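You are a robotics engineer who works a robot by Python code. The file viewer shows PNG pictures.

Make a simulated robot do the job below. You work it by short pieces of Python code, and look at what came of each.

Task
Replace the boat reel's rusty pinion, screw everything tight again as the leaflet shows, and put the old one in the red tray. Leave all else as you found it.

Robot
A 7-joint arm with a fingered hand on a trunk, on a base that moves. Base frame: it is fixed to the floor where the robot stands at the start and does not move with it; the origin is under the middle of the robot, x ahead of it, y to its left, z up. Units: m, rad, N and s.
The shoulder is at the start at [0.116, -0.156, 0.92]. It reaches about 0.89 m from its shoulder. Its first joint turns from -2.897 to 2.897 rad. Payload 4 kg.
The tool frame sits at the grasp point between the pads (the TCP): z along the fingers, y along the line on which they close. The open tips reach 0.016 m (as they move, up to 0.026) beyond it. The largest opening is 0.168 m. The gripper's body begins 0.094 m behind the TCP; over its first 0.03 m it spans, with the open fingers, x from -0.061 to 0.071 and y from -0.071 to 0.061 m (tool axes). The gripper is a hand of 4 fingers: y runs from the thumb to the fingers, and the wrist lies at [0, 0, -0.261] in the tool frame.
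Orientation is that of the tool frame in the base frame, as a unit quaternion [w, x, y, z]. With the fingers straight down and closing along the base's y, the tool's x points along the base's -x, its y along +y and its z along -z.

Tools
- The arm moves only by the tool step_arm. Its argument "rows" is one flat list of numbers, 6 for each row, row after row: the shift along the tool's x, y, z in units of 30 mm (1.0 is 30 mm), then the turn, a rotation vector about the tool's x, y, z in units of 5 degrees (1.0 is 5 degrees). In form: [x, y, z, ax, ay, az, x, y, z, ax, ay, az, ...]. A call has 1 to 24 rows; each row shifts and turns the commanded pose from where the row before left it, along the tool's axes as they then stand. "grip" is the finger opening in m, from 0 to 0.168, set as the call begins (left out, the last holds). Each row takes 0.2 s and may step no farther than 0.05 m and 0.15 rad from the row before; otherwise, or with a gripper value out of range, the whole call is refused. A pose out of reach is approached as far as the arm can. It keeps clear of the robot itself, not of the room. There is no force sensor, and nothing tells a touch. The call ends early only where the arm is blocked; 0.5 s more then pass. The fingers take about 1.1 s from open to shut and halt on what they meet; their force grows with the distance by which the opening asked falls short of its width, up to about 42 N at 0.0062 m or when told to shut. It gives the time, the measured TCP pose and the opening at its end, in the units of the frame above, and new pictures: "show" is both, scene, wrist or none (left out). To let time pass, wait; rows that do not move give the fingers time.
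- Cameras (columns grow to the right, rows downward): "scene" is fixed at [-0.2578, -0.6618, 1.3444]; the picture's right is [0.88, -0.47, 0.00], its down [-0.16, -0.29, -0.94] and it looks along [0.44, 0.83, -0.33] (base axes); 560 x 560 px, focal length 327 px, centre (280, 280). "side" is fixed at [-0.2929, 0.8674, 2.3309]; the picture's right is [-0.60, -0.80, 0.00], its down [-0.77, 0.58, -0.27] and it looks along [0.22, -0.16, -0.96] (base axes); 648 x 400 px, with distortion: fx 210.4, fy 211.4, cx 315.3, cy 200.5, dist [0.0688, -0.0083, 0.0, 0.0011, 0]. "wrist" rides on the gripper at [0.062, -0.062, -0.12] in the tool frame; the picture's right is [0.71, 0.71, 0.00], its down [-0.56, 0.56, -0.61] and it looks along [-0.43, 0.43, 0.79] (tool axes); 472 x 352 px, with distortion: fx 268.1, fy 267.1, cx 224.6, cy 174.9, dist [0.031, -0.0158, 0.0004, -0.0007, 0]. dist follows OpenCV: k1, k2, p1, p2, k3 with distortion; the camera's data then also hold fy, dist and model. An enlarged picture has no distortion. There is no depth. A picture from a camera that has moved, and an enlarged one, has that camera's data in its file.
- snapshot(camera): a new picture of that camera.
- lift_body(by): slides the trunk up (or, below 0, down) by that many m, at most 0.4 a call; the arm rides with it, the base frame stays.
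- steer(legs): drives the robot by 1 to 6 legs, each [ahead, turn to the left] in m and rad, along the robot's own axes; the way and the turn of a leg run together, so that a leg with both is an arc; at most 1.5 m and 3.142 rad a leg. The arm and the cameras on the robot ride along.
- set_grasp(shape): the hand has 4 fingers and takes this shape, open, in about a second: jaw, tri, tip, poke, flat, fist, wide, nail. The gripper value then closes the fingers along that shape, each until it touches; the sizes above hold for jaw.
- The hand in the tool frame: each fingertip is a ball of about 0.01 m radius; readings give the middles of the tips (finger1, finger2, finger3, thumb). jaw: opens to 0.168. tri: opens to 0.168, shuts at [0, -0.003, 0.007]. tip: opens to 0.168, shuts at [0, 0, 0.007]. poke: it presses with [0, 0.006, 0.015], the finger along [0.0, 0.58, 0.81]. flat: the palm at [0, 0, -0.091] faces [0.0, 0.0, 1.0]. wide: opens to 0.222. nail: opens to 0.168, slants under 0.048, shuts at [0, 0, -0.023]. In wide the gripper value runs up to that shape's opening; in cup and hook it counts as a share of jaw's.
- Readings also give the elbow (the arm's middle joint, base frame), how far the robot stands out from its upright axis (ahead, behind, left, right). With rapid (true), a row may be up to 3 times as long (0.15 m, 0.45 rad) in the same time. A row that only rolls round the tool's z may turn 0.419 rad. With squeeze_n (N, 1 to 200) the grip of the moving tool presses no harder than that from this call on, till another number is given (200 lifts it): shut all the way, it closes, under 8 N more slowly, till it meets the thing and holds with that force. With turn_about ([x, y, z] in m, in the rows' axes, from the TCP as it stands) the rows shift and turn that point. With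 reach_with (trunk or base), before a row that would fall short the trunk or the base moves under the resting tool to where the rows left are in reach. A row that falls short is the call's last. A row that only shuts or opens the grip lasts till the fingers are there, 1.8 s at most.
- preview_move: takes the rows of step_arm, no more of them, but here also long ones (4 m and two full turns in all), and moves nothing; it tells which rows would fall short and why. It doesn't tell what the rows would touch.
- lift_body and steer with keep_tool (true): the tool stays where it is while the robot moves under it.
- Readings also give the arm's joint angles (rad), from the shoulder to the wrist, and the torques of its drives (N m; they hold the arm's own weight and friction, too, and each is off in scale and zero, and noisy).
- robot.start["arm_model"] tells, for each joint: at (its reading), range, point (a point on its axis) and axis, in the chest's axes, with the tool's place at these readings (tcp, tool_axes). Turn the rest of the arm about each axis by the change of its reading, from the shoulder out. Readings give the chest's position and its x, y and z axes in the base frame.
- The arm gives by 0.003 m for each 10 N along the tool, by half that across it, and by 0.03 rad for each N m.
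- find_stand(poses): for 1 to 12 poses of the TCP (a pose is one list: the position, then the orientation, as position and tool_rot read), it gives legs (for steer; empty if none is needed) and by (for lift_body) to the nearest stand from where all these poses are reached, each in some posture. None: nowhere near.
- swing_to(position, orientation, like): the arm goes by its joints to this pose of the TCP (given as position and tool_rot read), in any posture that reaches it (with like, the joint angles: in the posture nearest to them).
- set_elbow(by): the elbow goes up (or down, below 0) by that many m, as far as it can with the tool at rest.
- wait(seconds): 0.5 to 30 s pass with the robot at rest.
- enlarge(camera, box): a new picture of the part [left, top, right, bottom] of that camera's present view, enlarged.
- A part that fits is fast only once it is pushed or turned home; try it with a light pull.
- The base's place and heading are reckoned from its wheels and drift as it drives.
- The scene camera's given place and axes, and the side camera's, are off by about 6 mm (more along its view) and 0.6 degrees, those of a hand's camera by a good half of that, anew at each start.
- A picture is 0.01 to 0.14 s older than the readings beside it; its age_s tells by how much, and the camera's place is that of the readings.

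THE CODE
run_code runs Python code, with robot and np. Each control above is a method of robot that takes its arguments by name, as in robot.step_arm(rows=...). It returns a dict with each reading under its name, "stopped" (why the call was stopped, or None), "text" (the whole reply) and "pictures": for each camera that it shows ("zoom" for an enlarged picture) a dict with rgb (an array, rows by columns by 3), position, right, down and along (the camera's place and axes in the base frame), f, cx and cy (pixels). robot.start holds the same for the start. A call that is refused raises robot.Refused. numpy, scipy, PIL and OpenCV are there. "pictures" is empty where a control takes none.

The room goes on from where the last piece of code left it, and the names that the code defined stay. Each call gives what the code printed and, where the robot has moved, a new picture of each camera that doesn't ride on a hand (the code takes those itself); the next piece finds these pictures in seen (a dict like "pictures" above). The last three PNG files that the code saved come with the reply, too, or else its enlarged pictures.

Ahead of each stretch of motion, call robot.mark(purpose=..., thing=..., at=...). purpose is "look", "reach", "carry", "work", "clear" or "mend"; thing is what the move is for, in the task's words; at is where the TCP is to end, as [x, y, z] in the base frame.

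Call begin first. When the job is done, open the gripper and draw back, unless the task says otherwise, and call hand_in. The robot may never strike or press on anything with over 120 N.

Request:
begin()

```text
The code runs in /workdir/runs/start0.
clock: 0.0
position: [0.3464, -0.1734, 1.0349]
tool_rot: [-0.001, 0.0, 1.0, 0.0]
grip_width: 0.1679
shape: jaw
fingertips: [[0.0932, -0.0002, 0.0072], [0.0, 0.0926, 0.0071], [-0.093, 0.0002, 0.0065], [0.0004, -0.0935, 0.0068]]
joint angles: [1.225, -0.993, -0.325, 1.895, -0.511, 1.571, -1.292]
joint torques: [0.56, 0.01, -4.77, -6.94, 0.02, 0.03, 0.05]
elbow: [0.0702, -0.1444, 1.2577]
trunk travel left (down, up): [-0.484, 0.106]
robot x, y, heading: [0.0017, 0.0042, -0.001]
stands out: [0.451, 0.255, 0.267, 0.278]
chest position: [-0.0005, -0.0007, 1.0001]
chest axes: [[1.0, 0.0, 0.0], [0.0, 1.0, 0.0], [0.0, 0.0, 1.0]]
at 0 s; pictures: scene, side
```

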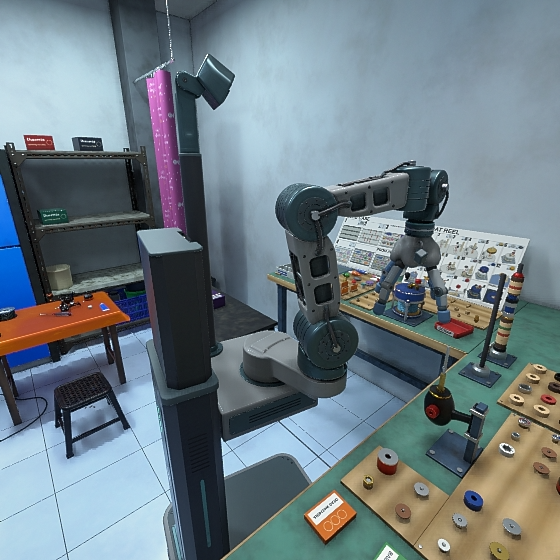

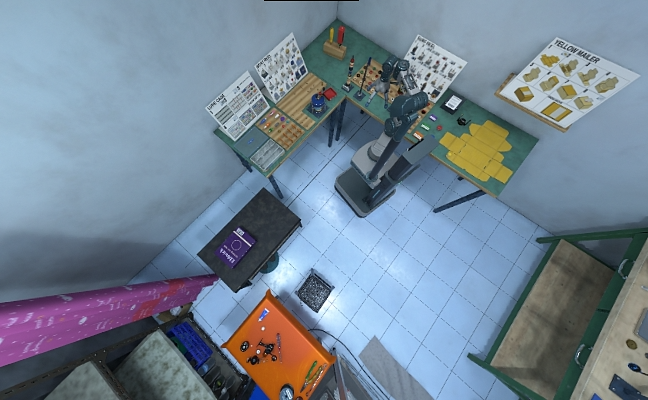

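```python
print({k:v for k,v in robot.start.items() if k not in ('pictures','text')})
for k,p in robot.start['pictures'].items(): print(k,{a:b for a,b in p.items() if a!='rgb'})
r=robot.enlarge(camera='scene',box=[330,200,540,360])
r=robot.enlarge(camera='side',box=[200,20,400,180])
r=robot.snapshot(camera='wrist')
from PIL import Image
Image.fromarray(r['pictures']['wrist']['rgb']).save('w.png')
print(r['text'])
```

```text
{'stopped': None, 'clock': 0.0, 'position': [0.3464, -0.1734, 1.0349], 'tool_rot': [-0.001, 0.0, 1.0, 0.0], 'grip_width': 0.1679, 'shape': 'jaw', 'fingertips': [[0.0932, -0.0002, 0.0072], [0.0, 0.0926, 0.0071], [-0.093, 0.0002, 0.0065], [0.0004, -0.0935, 0.0068]], 'joint angles': [1.225, -0.993, -0.325, 1.895, -0.511, 1.571, -1.292], 'joint torques': [0.56, 0.01, -4.77, -6.94, 0.02, 0.03, 0.05], 'elbow': [0.0702, -0.1444, 1.2577], 'trunk travel left (down, up)': [-0.484, 0.106], 'robot x, y, heading': [0.0017, 0.0042, -0.001], 'stands out': [0.451, 0.255, 0.267, 0.278], 'chest position': [-0.0005, -0.0007, 1.0001], 'chest axes': [[1.0, 0.0, 0.0], [0.0, 1.0, 0.0], [0.0, 0.0, 1.0]], 'arm_model': {'at': [1.2247, -0.99239, -0.32463, 1.89525, -0.51086, 1.57097, -1.29224], 'range': [[-2.86234, 2.86234], [-2.35619, 2.35619], [-1.46608, 2.05949], [0.03491, 2.56563], [-1.46608, 1.46608], [-2.00713, 2.00713], [-3.00197, 3.00197]], 'point': [[0.06, 0.0, -0.1597], [0.1163, -0.1561, -0.0797], [0.1163, -0.1561, 0.0001], [0.0681, -0.1447, 0.2601], [0.2739, -0.1934, 0.2961], [0.3459, -0.1728, 0.2961], [0.3459, -0.1728, 0.2261]], 'axis': [[0.0, 0.0, -1.0], [0.0, 0.0, -1.0], [0.2303, 0.9731, 0.0], [0.2303, 0.9731, 0.0], [0.0001, -0.0001, -1.0], [-0.275, 0.9614, -0.0001], [0.0, -0.0001, -1.0]], 'slides': [False, False, False, False, False, False, False], 'tcp': [0.3459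, -0.1728, 0.0353], 'tool_axes': [[-1.0, 0.0, 0.0], [0.0, 1.0, -0.0001], [0.0, -0.0001, -1.0]]}}
scene {'position': array([-0.2578, -0.6618,  1.3444]), 'right': array([ 0.8819, -0.4715,  0.    ]), 'down': array([-0.1575, -0.2945, -0.9426]), 'along': array([ 0.4444,  0.8313, -0.334 ]), 'f': 327.2, 'cx': 280.0, 'cy': 280.0, 'age_s': 0.114}
wrist {'position': array([ 0.2821, -0.2355,  1.1549]), 'right': array([-0.7057,  0.7085,  0.0016]), 'down': array([0.5605, 0.5569, 0.613 ]), 'along': array([ 0.4334,  0.4335, -0.79  ]), 'f': 268.1, 'cx': 224.6, 'cy': 174.9, 'fy': 267.1, 'dist': array([ 0.031 , -0.0158,  0.0004, -0.0007,  0.    ]), 'model': 'radial', 'age_s': 0.102}
side {'position': array([-0.2929,  0.8674,  2.3309]), 'right': array([-0.6025, -0.7981,  0.    ]), 'down': array([-0.7683,  0.58  , -0.2709]), 'along': array([ 0.2162, -0.1632, -0.9626]), 'f': 210.4, 'cx': 315.3, 'cy': 200.5, 'fy': 211.4, 'dist': array([ 0.0688, -0.0083,  0.    ,  0.0011,  0.    ]), 'model': 'radial', 'age_s': 0.12}
taken
at 0 s; pictures: w.png
```

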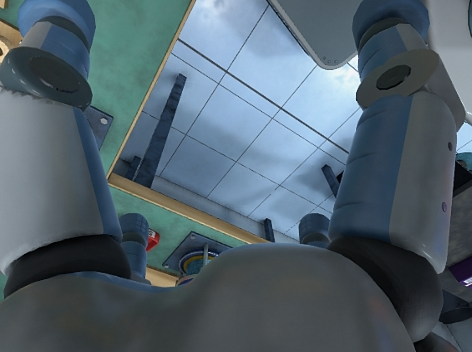

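```python
def zoom(cam,box,name=None):
    r=robot.enlarge(camera=cam,box=list(box))
    p=r['pictures']['zoom']
    if name: Image.fromarray(p['rgb']).save(name)
    return p
p=zoom('scene',[330,200,540,360],'a.png');print(p['rgb'].shape)
p=zoom('side',[200,20,400,180],'b.png');print(p['rgb'].shape)
p=zoom('scene',[435,220,535,320],'c.png');print(p['rgb'].shape)
```

```text
(560, 560, 3)
(398, 648, 3)
(560, 560, 3)
at 0 s; pictures: a.png, b.png, c.png
```

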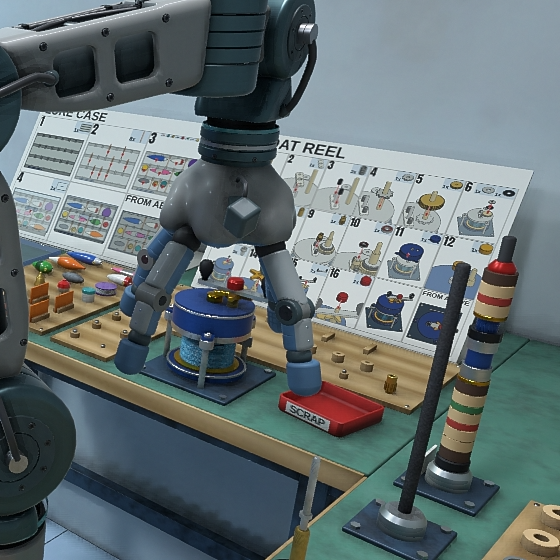

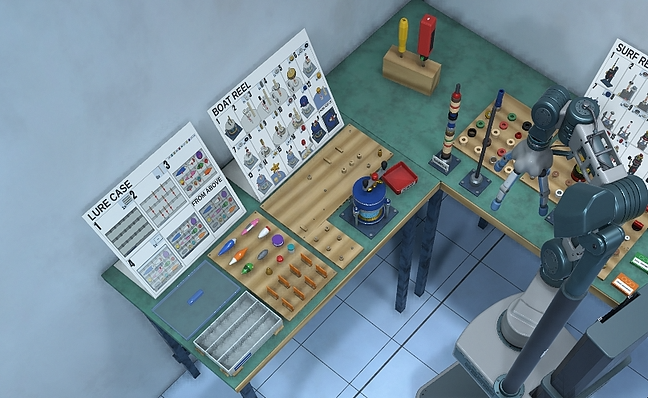

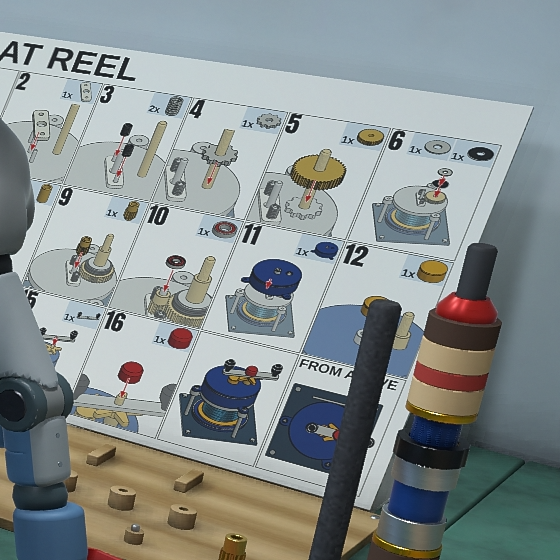

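```python
def big(p,name,s=2):
    im=Image.fromarray(p['rgb']); im=im.resize((int(im.width*s),int(im.height*s)),Image.LANCZOS); im.save(name)
p=zoom('side',[252,28,318,100]);big(p,'a.png');print(p['rgb'].shape,p['f'])
p=zoom('side',[275,65,345,130]);big(p,'b.png');print(p['rgb'].shape,p['f'])
p=zoom('scene',[370,260,485,350]);big(p,'c.png');print(p['rgb'].shape,p['f'])
```

```text
(398, 648, 3) 1248.7
(398, 648, 3) 1350.3
(560, 560, 3) 1593.4
at 0 s; pictures: a.png, b.png, c.png
```

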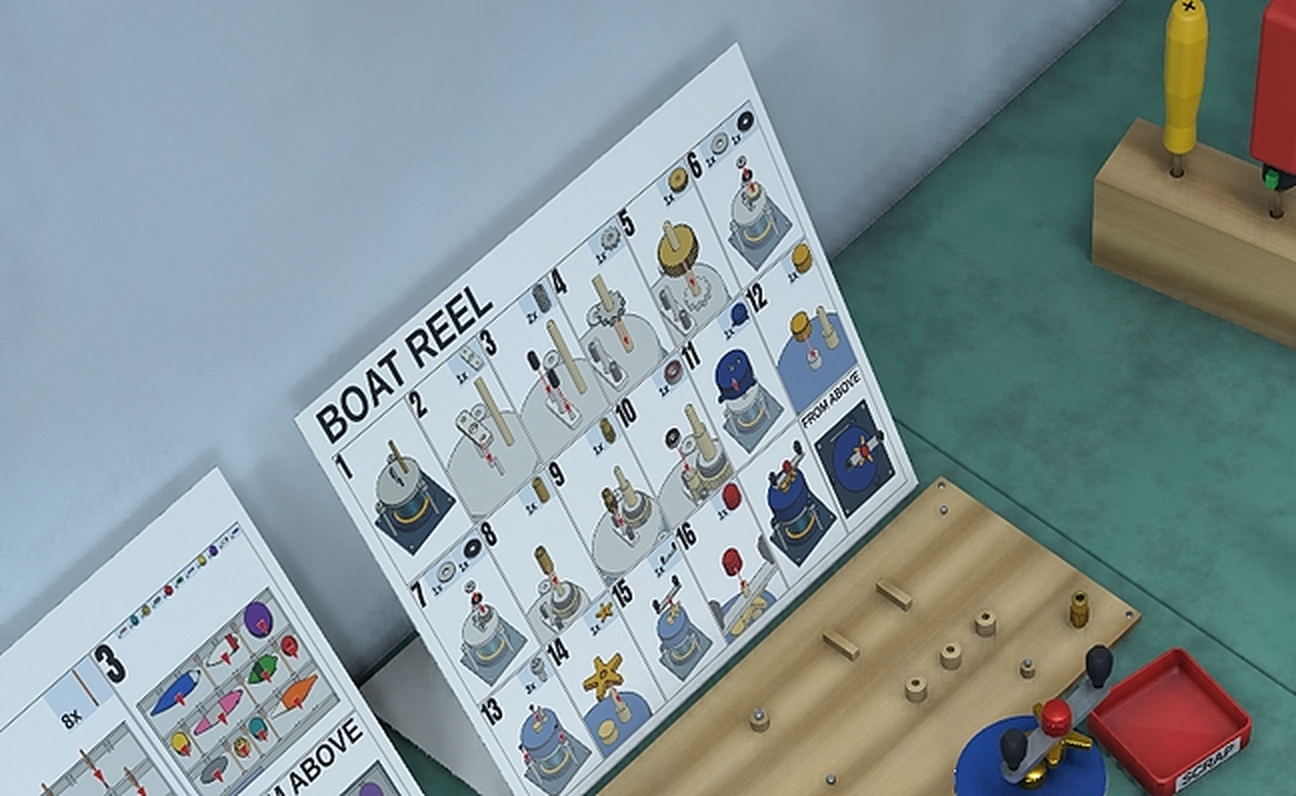

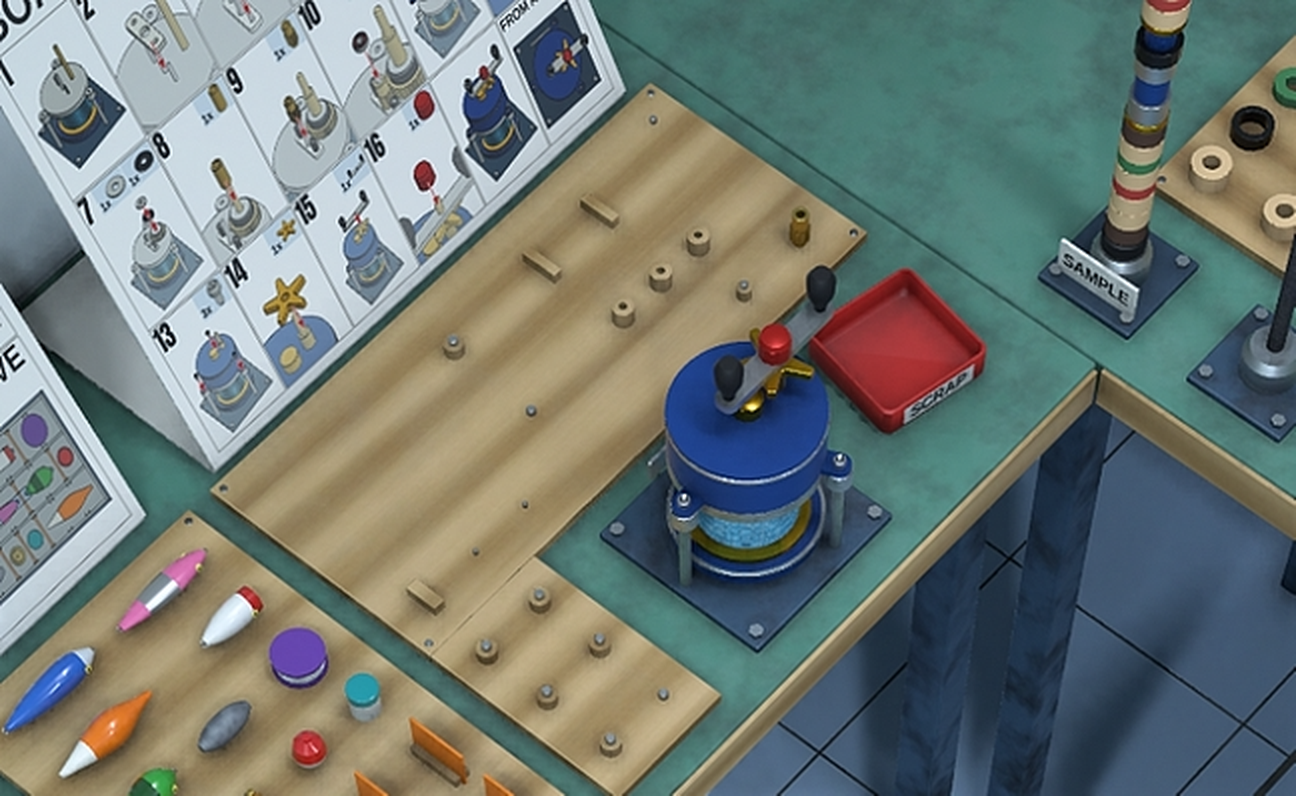

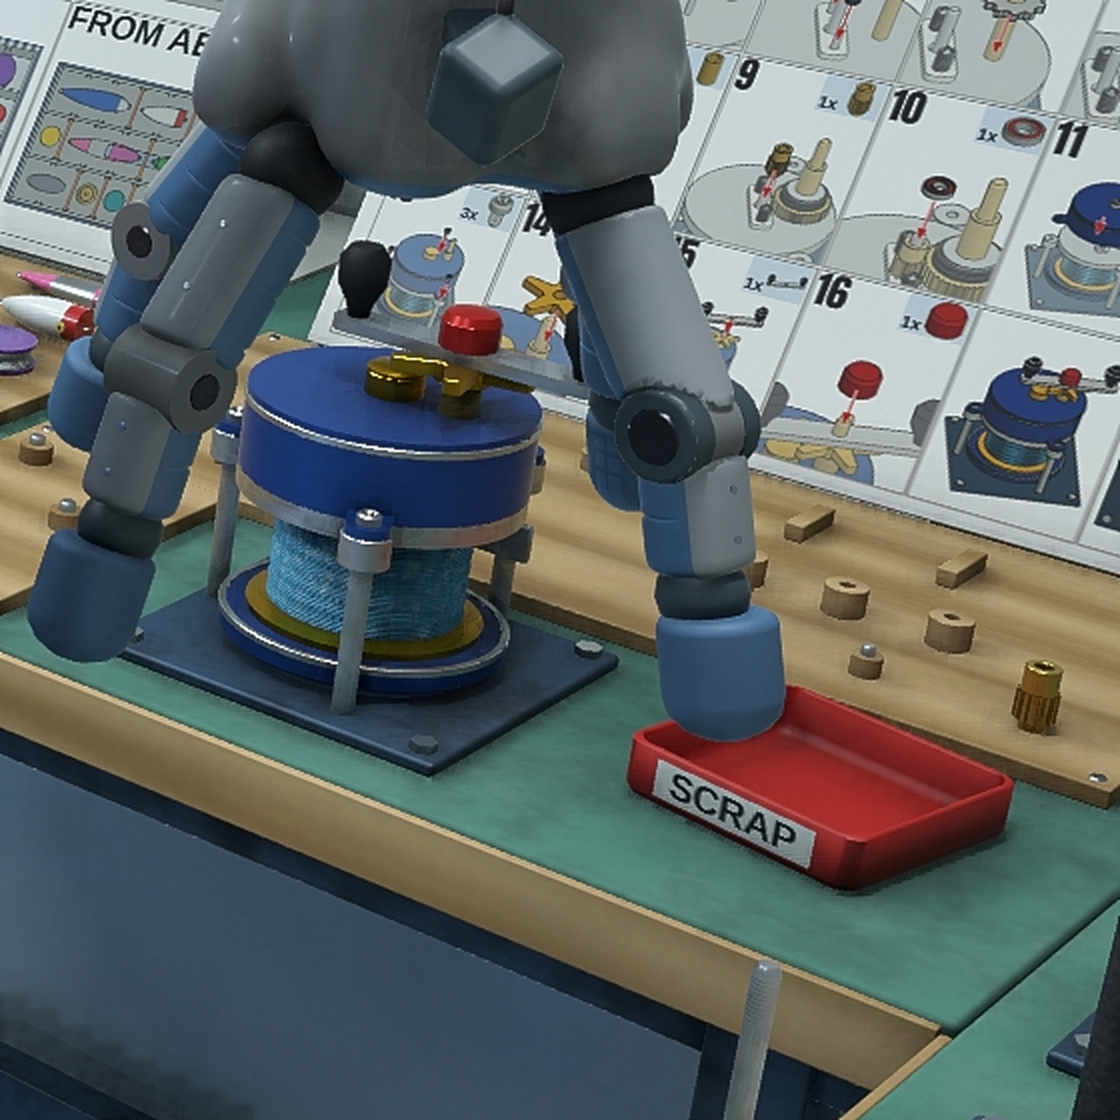

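```python
p=zoom('side',[310,15,365,70]);big(p,'a.png');print(p['rgb'].shape,p['f'])
p=zoom('scene',[440,228,500,288]);big(p,'b.png');print(p['rgb'].shape,p['f'])
p=zoom('scene',[380,272,440,332]);big(p,'c.png');print(p['rgb'].shape,p['f'])
```

```text
(398, 648, 3) 1661.7
(560, 560, 3) 3054.0
(560, 560, 3) 3054.0
at 0 s; pictures: a.png, b.png, c.png
```

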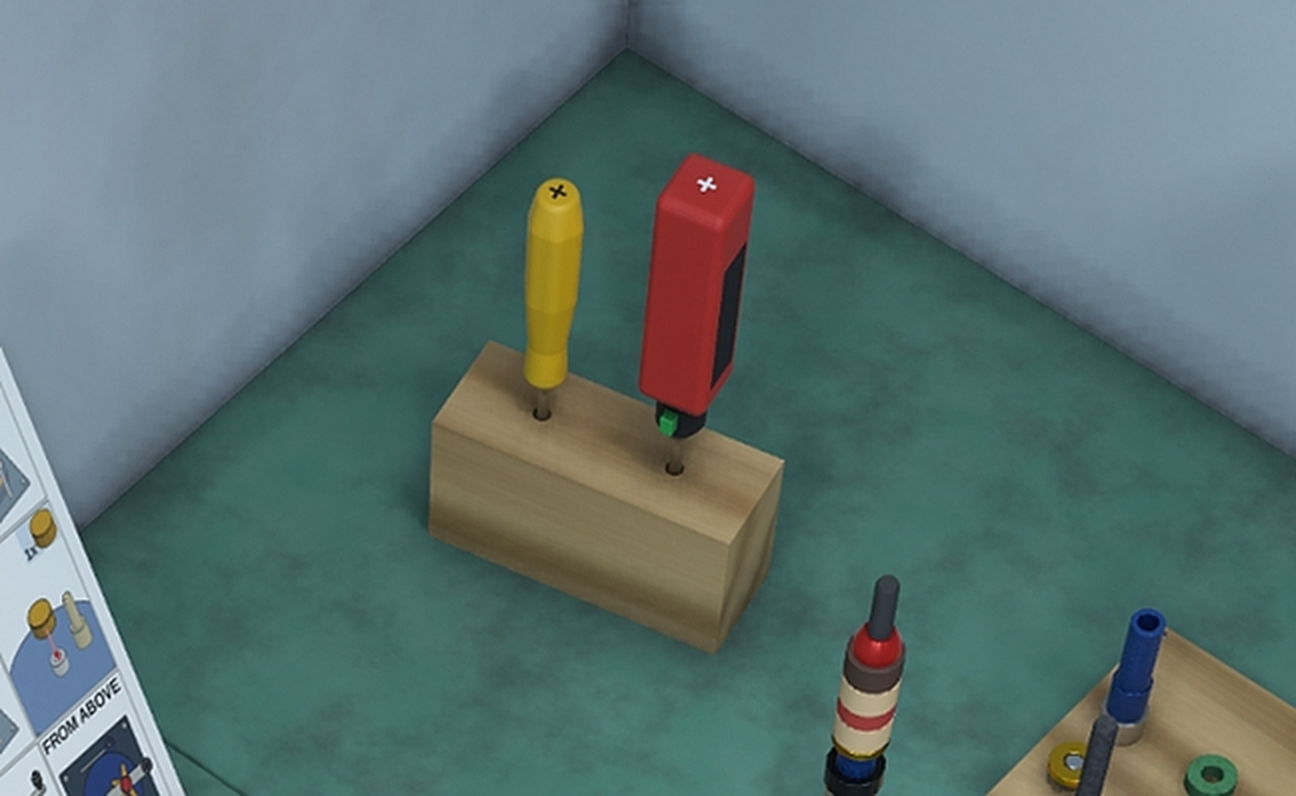

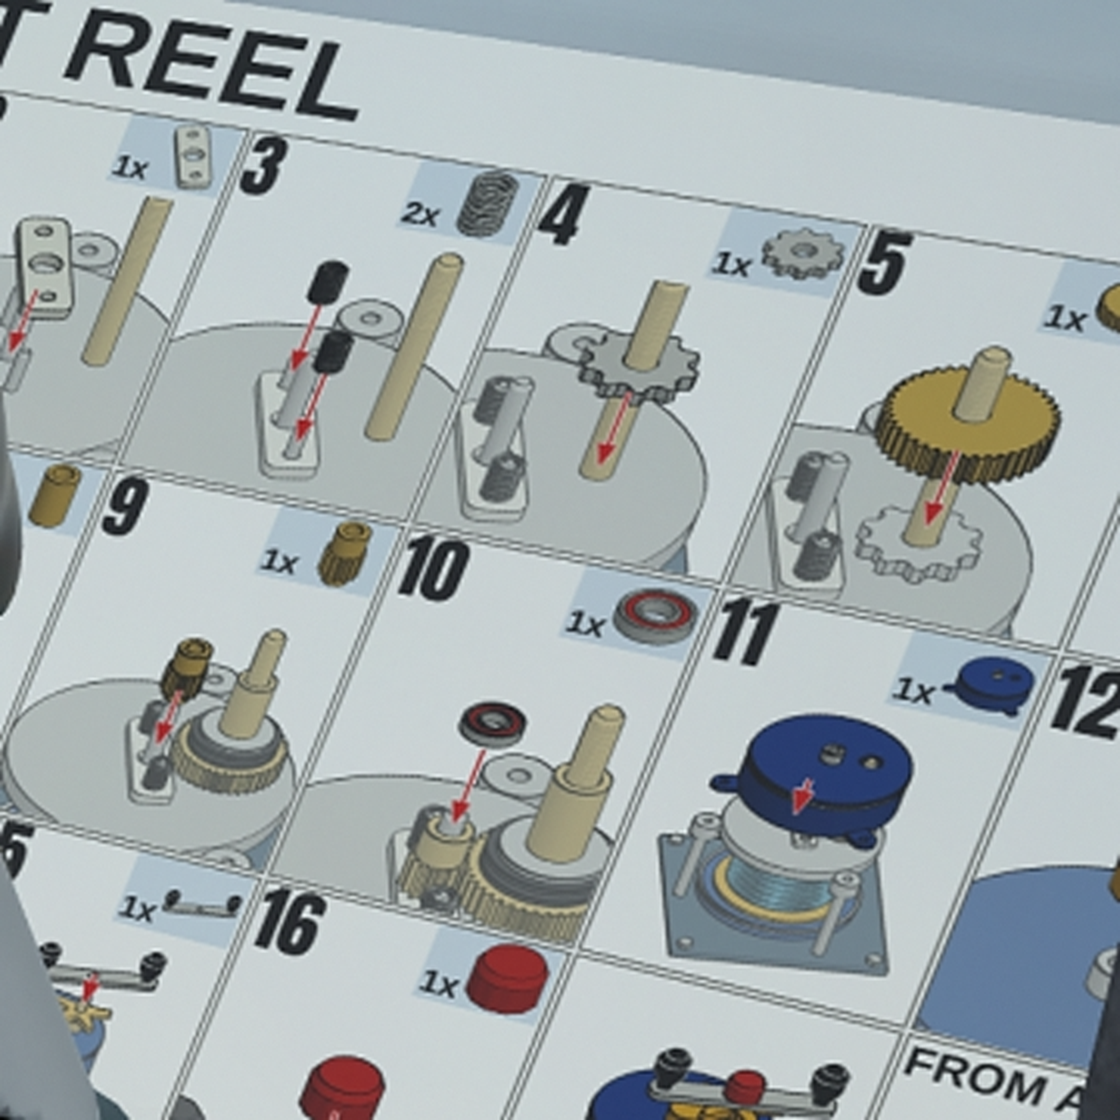

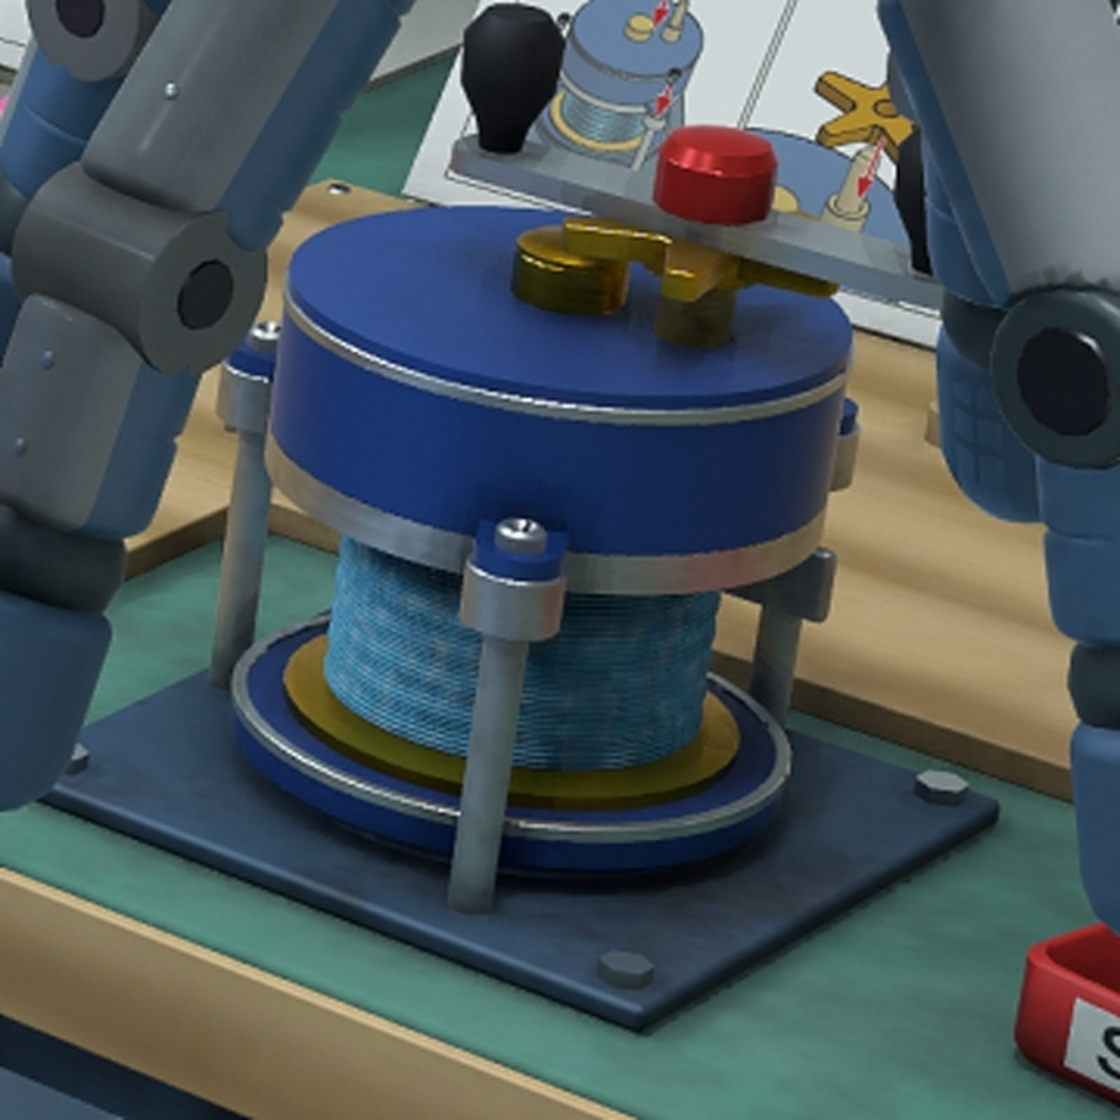

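```python
import cv2
from scipy.spatial.transform import Rotation as Rot
np.set_printoptions(precision=4,suppress=True,linewidth=150)
def ray(p,u,v,s=1):
    u=(u+0.5)/s-0.5; v=(v+0.5)/s-0.5
    if 'dist' in p and p['dist'] is not None and np.any(p['dist']):
        K=np.array([[p['f'],0,p['cx']],[0,p.get('fy',p['f']),p['cy']],[0,0,1]])
        x,y=cv2.undistortPoints(np.array([[[u,v]]],float),K,np.array(p['dist']))[0,0]
    else:
        x=(u-p['cx'])/p['f'];y=(v-p['cy'])/p.get('fy',p['f'])
    d=x*np.array(p['right'])+y*np.array(p['down'])+np.array(p['along'])
    return np.array(p['position']),d/np.linalg.norm(d)
def tri(*rays):
    A=np.zeros((3,3));b=np.zeros(3)
    for o,d in rays:
        M=np.eye(3)-np.outer(d,d);A+=M;b+=M@o
    x=np.linalg.solve(A,b)
    return x,[float(np.linalg.norm(np.cross(x-o,d))) for o,d in rays]
def onz(r,z):
    o,d=r;return o+d*(z-o[2])/d[2]
def proj(p,X,s=1):
    X=np.atleast_2d(X)-np.array(p['position'])
    c=np.stack([X@np.array(p['right']),X@np.array(p['down']),X@np.array(p['along'])],1)
    if 'dist' in p and p['dist'] is not None and np.any(p['dist']):
        K=np.array([[p['f'],0,p['cx']],[0,p.get('fy',p['f']),p['cy']],[0,0,1]])
        uv=cv2.projectPoints(c,np.zeros(3),np.zeros(3),K,np.array(p['dist']))[0][:,0]
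    else:
        uv=np.stack([p['cx']+p['f']*c[:,0]/c[:,2],p['cy']+p.get('fy',p['f'])*c[:,1]/c[:,2]],1)
    return ((uv+0.5)*s-0.5).squeeze()
S1=zoom('side',[275,65,345,130]);C1=zoom('scene',[370,260,485,350]);T1=zoom('side',[310,15,365,70])
print({a:b for a,b in S1.items() if a!='rgb'});print({a:b for a,b in C1.items() if a!='rgb'})
pts={'nut top':((775,335),(471,313)),'knob1 top':((728,362),(364,245)),'screwA':((840,459),(368,515)),'screwB':((684,498),(236,410)),
'bolt front right':((875,513),(423,742)),'bolt front left':((756,630),(131,634)),'pinion top':((800,213),(1043,666)),'board screw':((854,233),(1096,777)),
'peg1':((744,285),(868,648)),'hole3':((698,236),(951,617)),'hole2':((660,272),(846,585)),'tray corner':((985,352),(850,845)),'table corner':((1098,370),(945,1033))}
for k,(a,b) in pts.items():
    x,e=tri(ray(S1,*a,2),ray(C1,*b,2));print(k,x,np.round(e,4))
big(zoom('scene',[470,330,560,420]),'a.png')
big(zoom('side',[330,40,430,130]),'b.png')
```

```text
{'position': array([-0.2929,  0.8674,  2.3309]), 'right': array([-0.6025, -0.7981,  0.    ]), 'down': array([-0.7683,  0.58  , -0.2709]), 'along': array([ 0.2162, -0.1632, -0.9626]), 'f': 1350.3, 'cx': 357.7, 'cy': 844.0, 'age_s': 0.12}
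{'position': array([-0.2578, -0.6618,  1.3444]), 'right': array([ 0.8819, -0.4715,  0.    ]), 'down': array([-0.1575, -0.2945, -0.9426]), 'along': array([ 0.4444,  0.8313, -0.334 ]), 'f': 1593.4, 'cx': -438.3, 'cy': 158.3, 'age_s': 0.114}
nut top [0.6925 0.0778 0.9529] [0.005 0.005]
knob1 top [0.6833 0.1214 0.9679] [0.005 0.005]
screwA [0.6378 0.0661 0.8882] [0.005 0.005]
screwB [0.6738 0.1635 0.889 ] [0.0052 0.0052]
bolt front right [0.6396 0.031  0.8116] [0.0057 0.0057]
bolt front left [0.6152 0.1497 0.811 ] [0.0055 0.0055]
pinion top [ 0.8461 -0.0643  0.8356] [0.0055 0.0055]
board screw [ 0.8291 -0.0992  0.8108] [0.0057 0.0057]
peg1 [ 0.8333 -0.0067  0.821 ] [0.0063 0.0063]
hole3 [ 0.884  -0.0058  0.8222] [0.0064 0.0064]
hole2 [0.8762 0.0327 0.8219] [0.0066 0.0066]
tray corner [ 0.6888 -0.1013  0.822 ] [0.0046 0.0046]
table corner [ 0.6451 -0.168   0.7998] [0.0047 0.0047]
at 0 s; pictures: a.png, b.png
```

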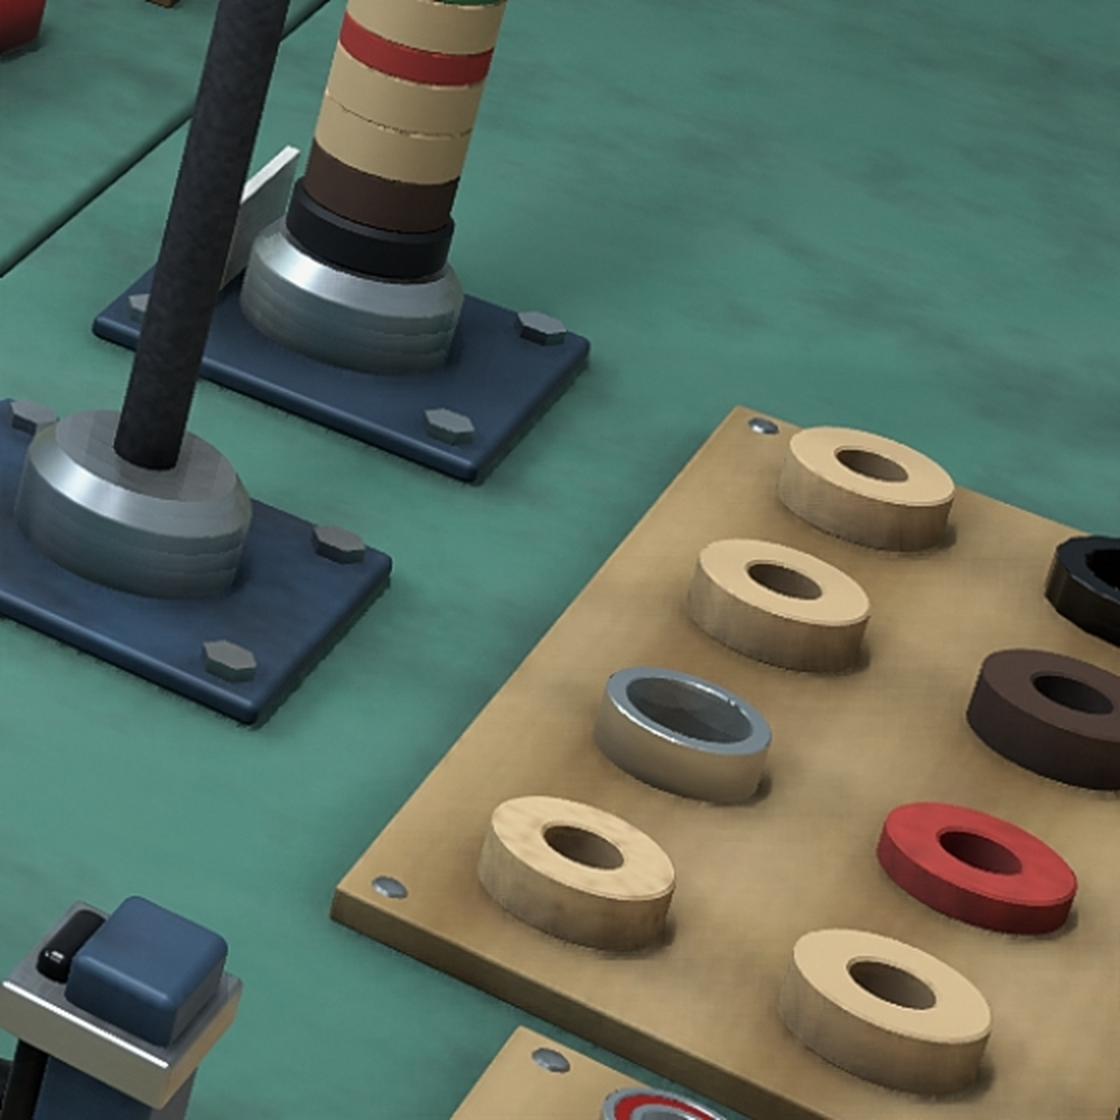

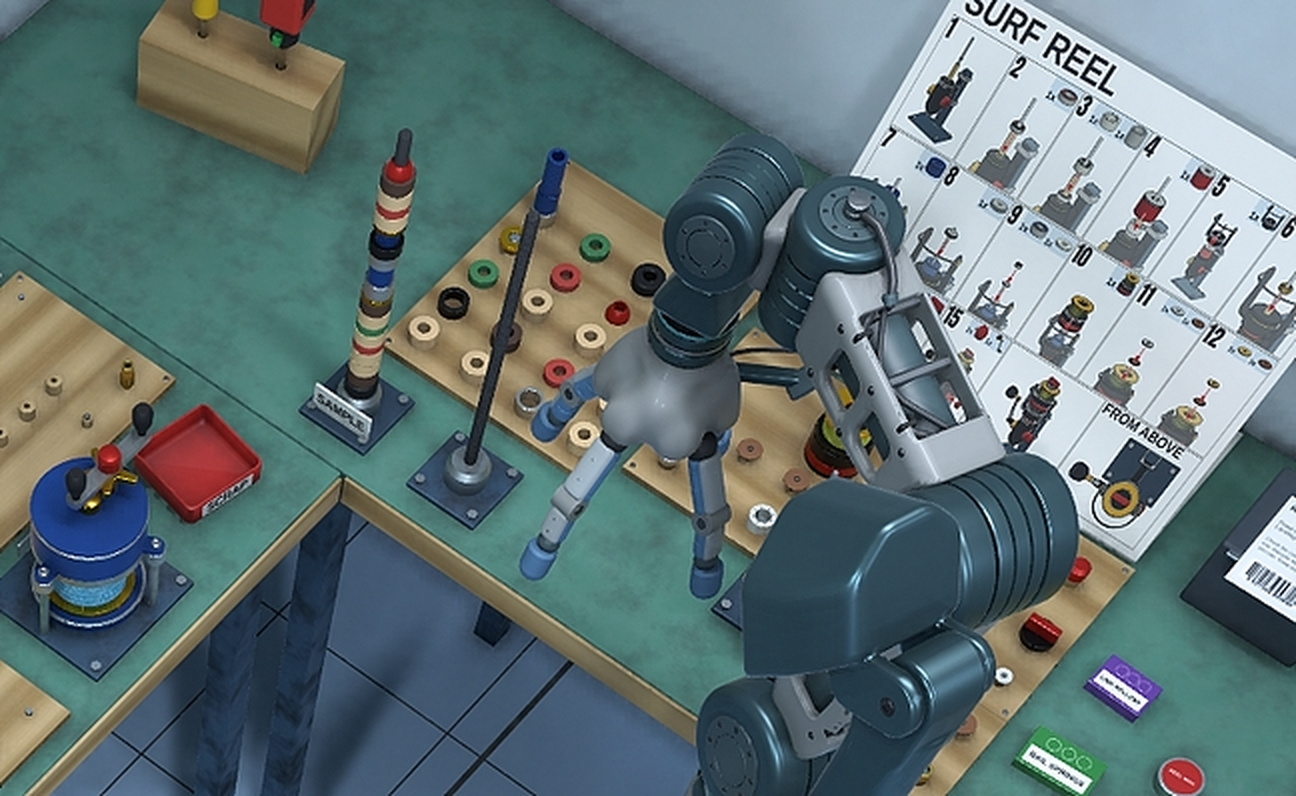

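```python
def ortho(p,z,x0,x1,y0,y1,res,name=None,grid=0.1):
    xs=np.arange(x1,x0,-res);ys=np.arange(y1,y0,-res)
    X,Y=np.meshgrid(xs,ys,indexing='ij')
    P=np.stack([X.ravel(),Y.ravel(),np.full(X.size,z)],1)
    uv=proj(p,P).reshape(X.shape+(2,)).astype(np.float32)
    im=cv2.remap(p['rgb'],uv[...,0],uv[...,1],cv2.INTER_CUBIC)
    im=np.ascontiguousarray(im)
    if grid:
        ov=im.copy()
        for x in np.arange(np.ceil(x0/grid)*grid,x1,grid):
            r=int(round((x1-x)/res));cv2.line(ov,(0,r),(im.shape[1],r),(255,255,0),1);cv2.putText(im,'%.3g'%round(x,4),(2,r-2),0,0.4,(255,255,255),1);cv2.putText(ov,'%.3g'%round(x,4),(2,r-2),0,0.4,(255,255,255),1)
        for y in np.arange(np.ceil(y0/grid)*grid,y1,grid):
            c=int(round((y1-y)/res));cv2.line(ov,(c,0),(c,im.shape[0]),(255,255,0),1);cv2.putText(im,'%.3g'%round(y,4),(c+2,12),0,0.4,(255,255,255),1);cv2.putText(ov,'%.3g'%round(y,4),(c+2,12),0,0.4,(255,255,255),1)
        im=cv2.addWeighted(im,0.65,ov,0.35,0)
    if name: Image.fromarray(im).save(name)
    return im
p=zoom('side',[230,10,480,220])
ortho(p,0.80,-0.5,1.4,-1.0,0.8,0.0018,'a.png');
ortho(p,0.0,-0.5,1.4,-1.0,0.8,0.0018,'b.png');
for k,uv in {'b1':(430,535),'b2':(716,652),'b3':(770,570)}.items(): print(k,onz(ray(T1,*uv,2),0.8))
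print(robot.start['text'][:3000])
```

```text
b1 [ 1.1152 -0.2856  0.8   ]
b2 [ 0.9449 -0.3654  0.8   ]
b3 [ 0.9734 -0.4294  0.8   ]
clock: 0.0
position: [0.3464, -0.1734, 1.0349]
tool_rot: [-0.001, 0.0, 1.0, 0.0]
grip_width: 0.1679
shape: jaw
fingertips: [[0.0932, -0.0002, 0.0072], [0.0, 0.0926, 0.0071], [-0.093, 0.0002, 0.0065], [0.0004, -0.0935, 0.0068]]
joint angles: [1.225, -0.993, -0.325, 1.895, -0.511, 1.571, -1.292]
joint torques: [0.56, 0.01, -4.77, -6.94, 0.02, 0.03, 0.05]
elbow: [0.0702, -0.1444, 1.2577]
trunk travel left (down, up): [-0.484, 0.106]
robot x, y, heading: [0.0017, 0.0042, -0.001]
stands out: [0.451, 0.255, 0.267, 0.278]
chest position: [-0.0005, -0.0007, 1.0001]
chest axes: [[1.0, 0.0, 0.0], [0.0, 1.0, 0.0], [0.0, 0.0, 1.0]]
at 0 s; pictures: a.png, b.png
```

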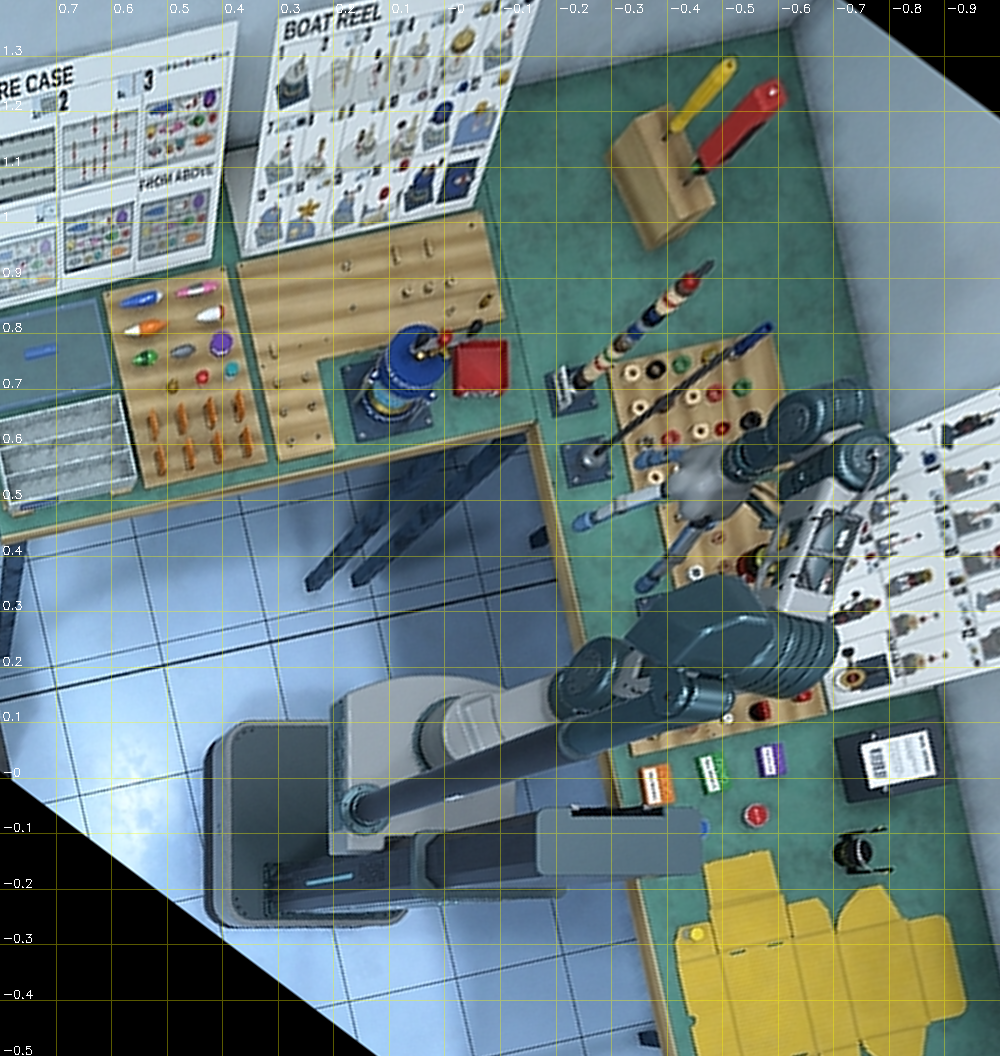

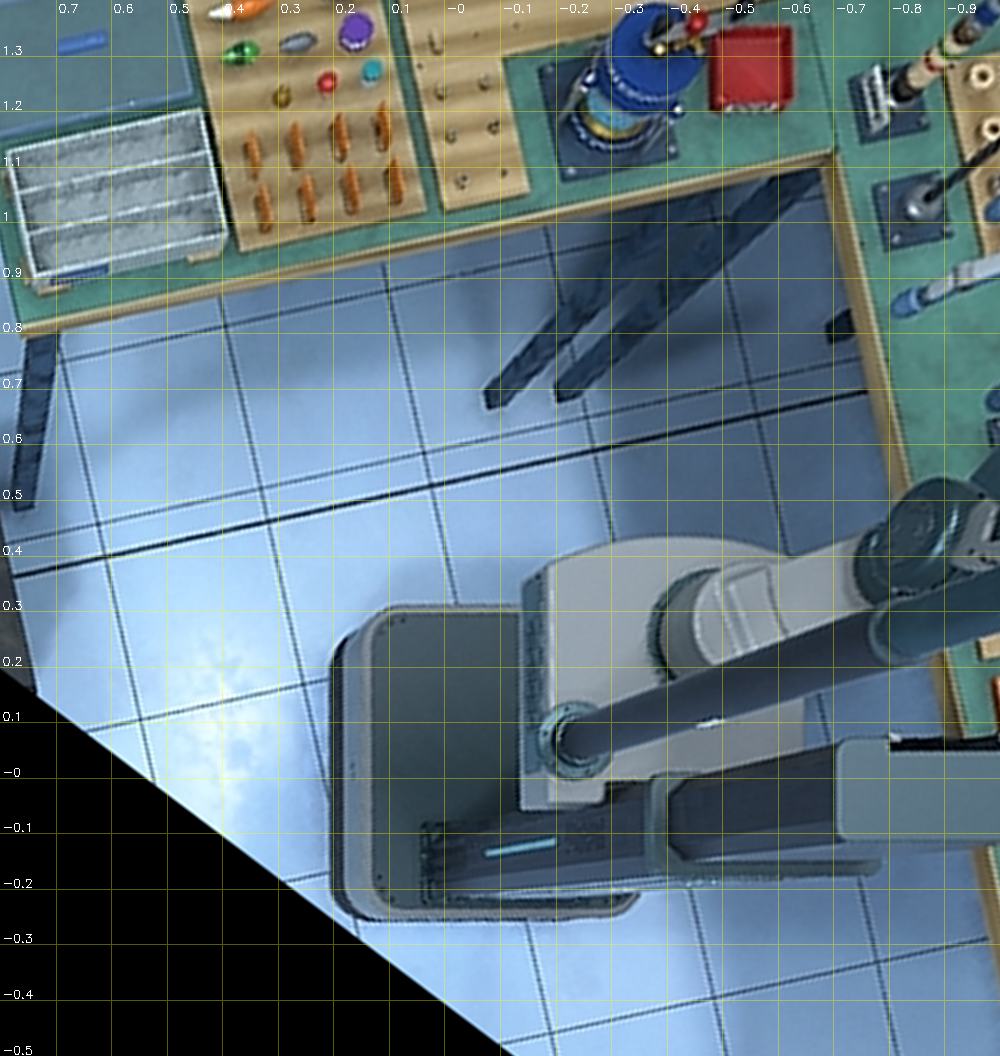

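```python
T2=zoom('side',[322,22,352,52]);big(T2,'a.png');print(T2['f'])
R1=zoom('scene',[420,250,560,480]);big(R1,'b.png')
R2=zoom('side',[335,45,395,105]);big(R2,'c.png')
```

```text
3067.4
at 0 s; pictures: a.png, b.png, c.png
```

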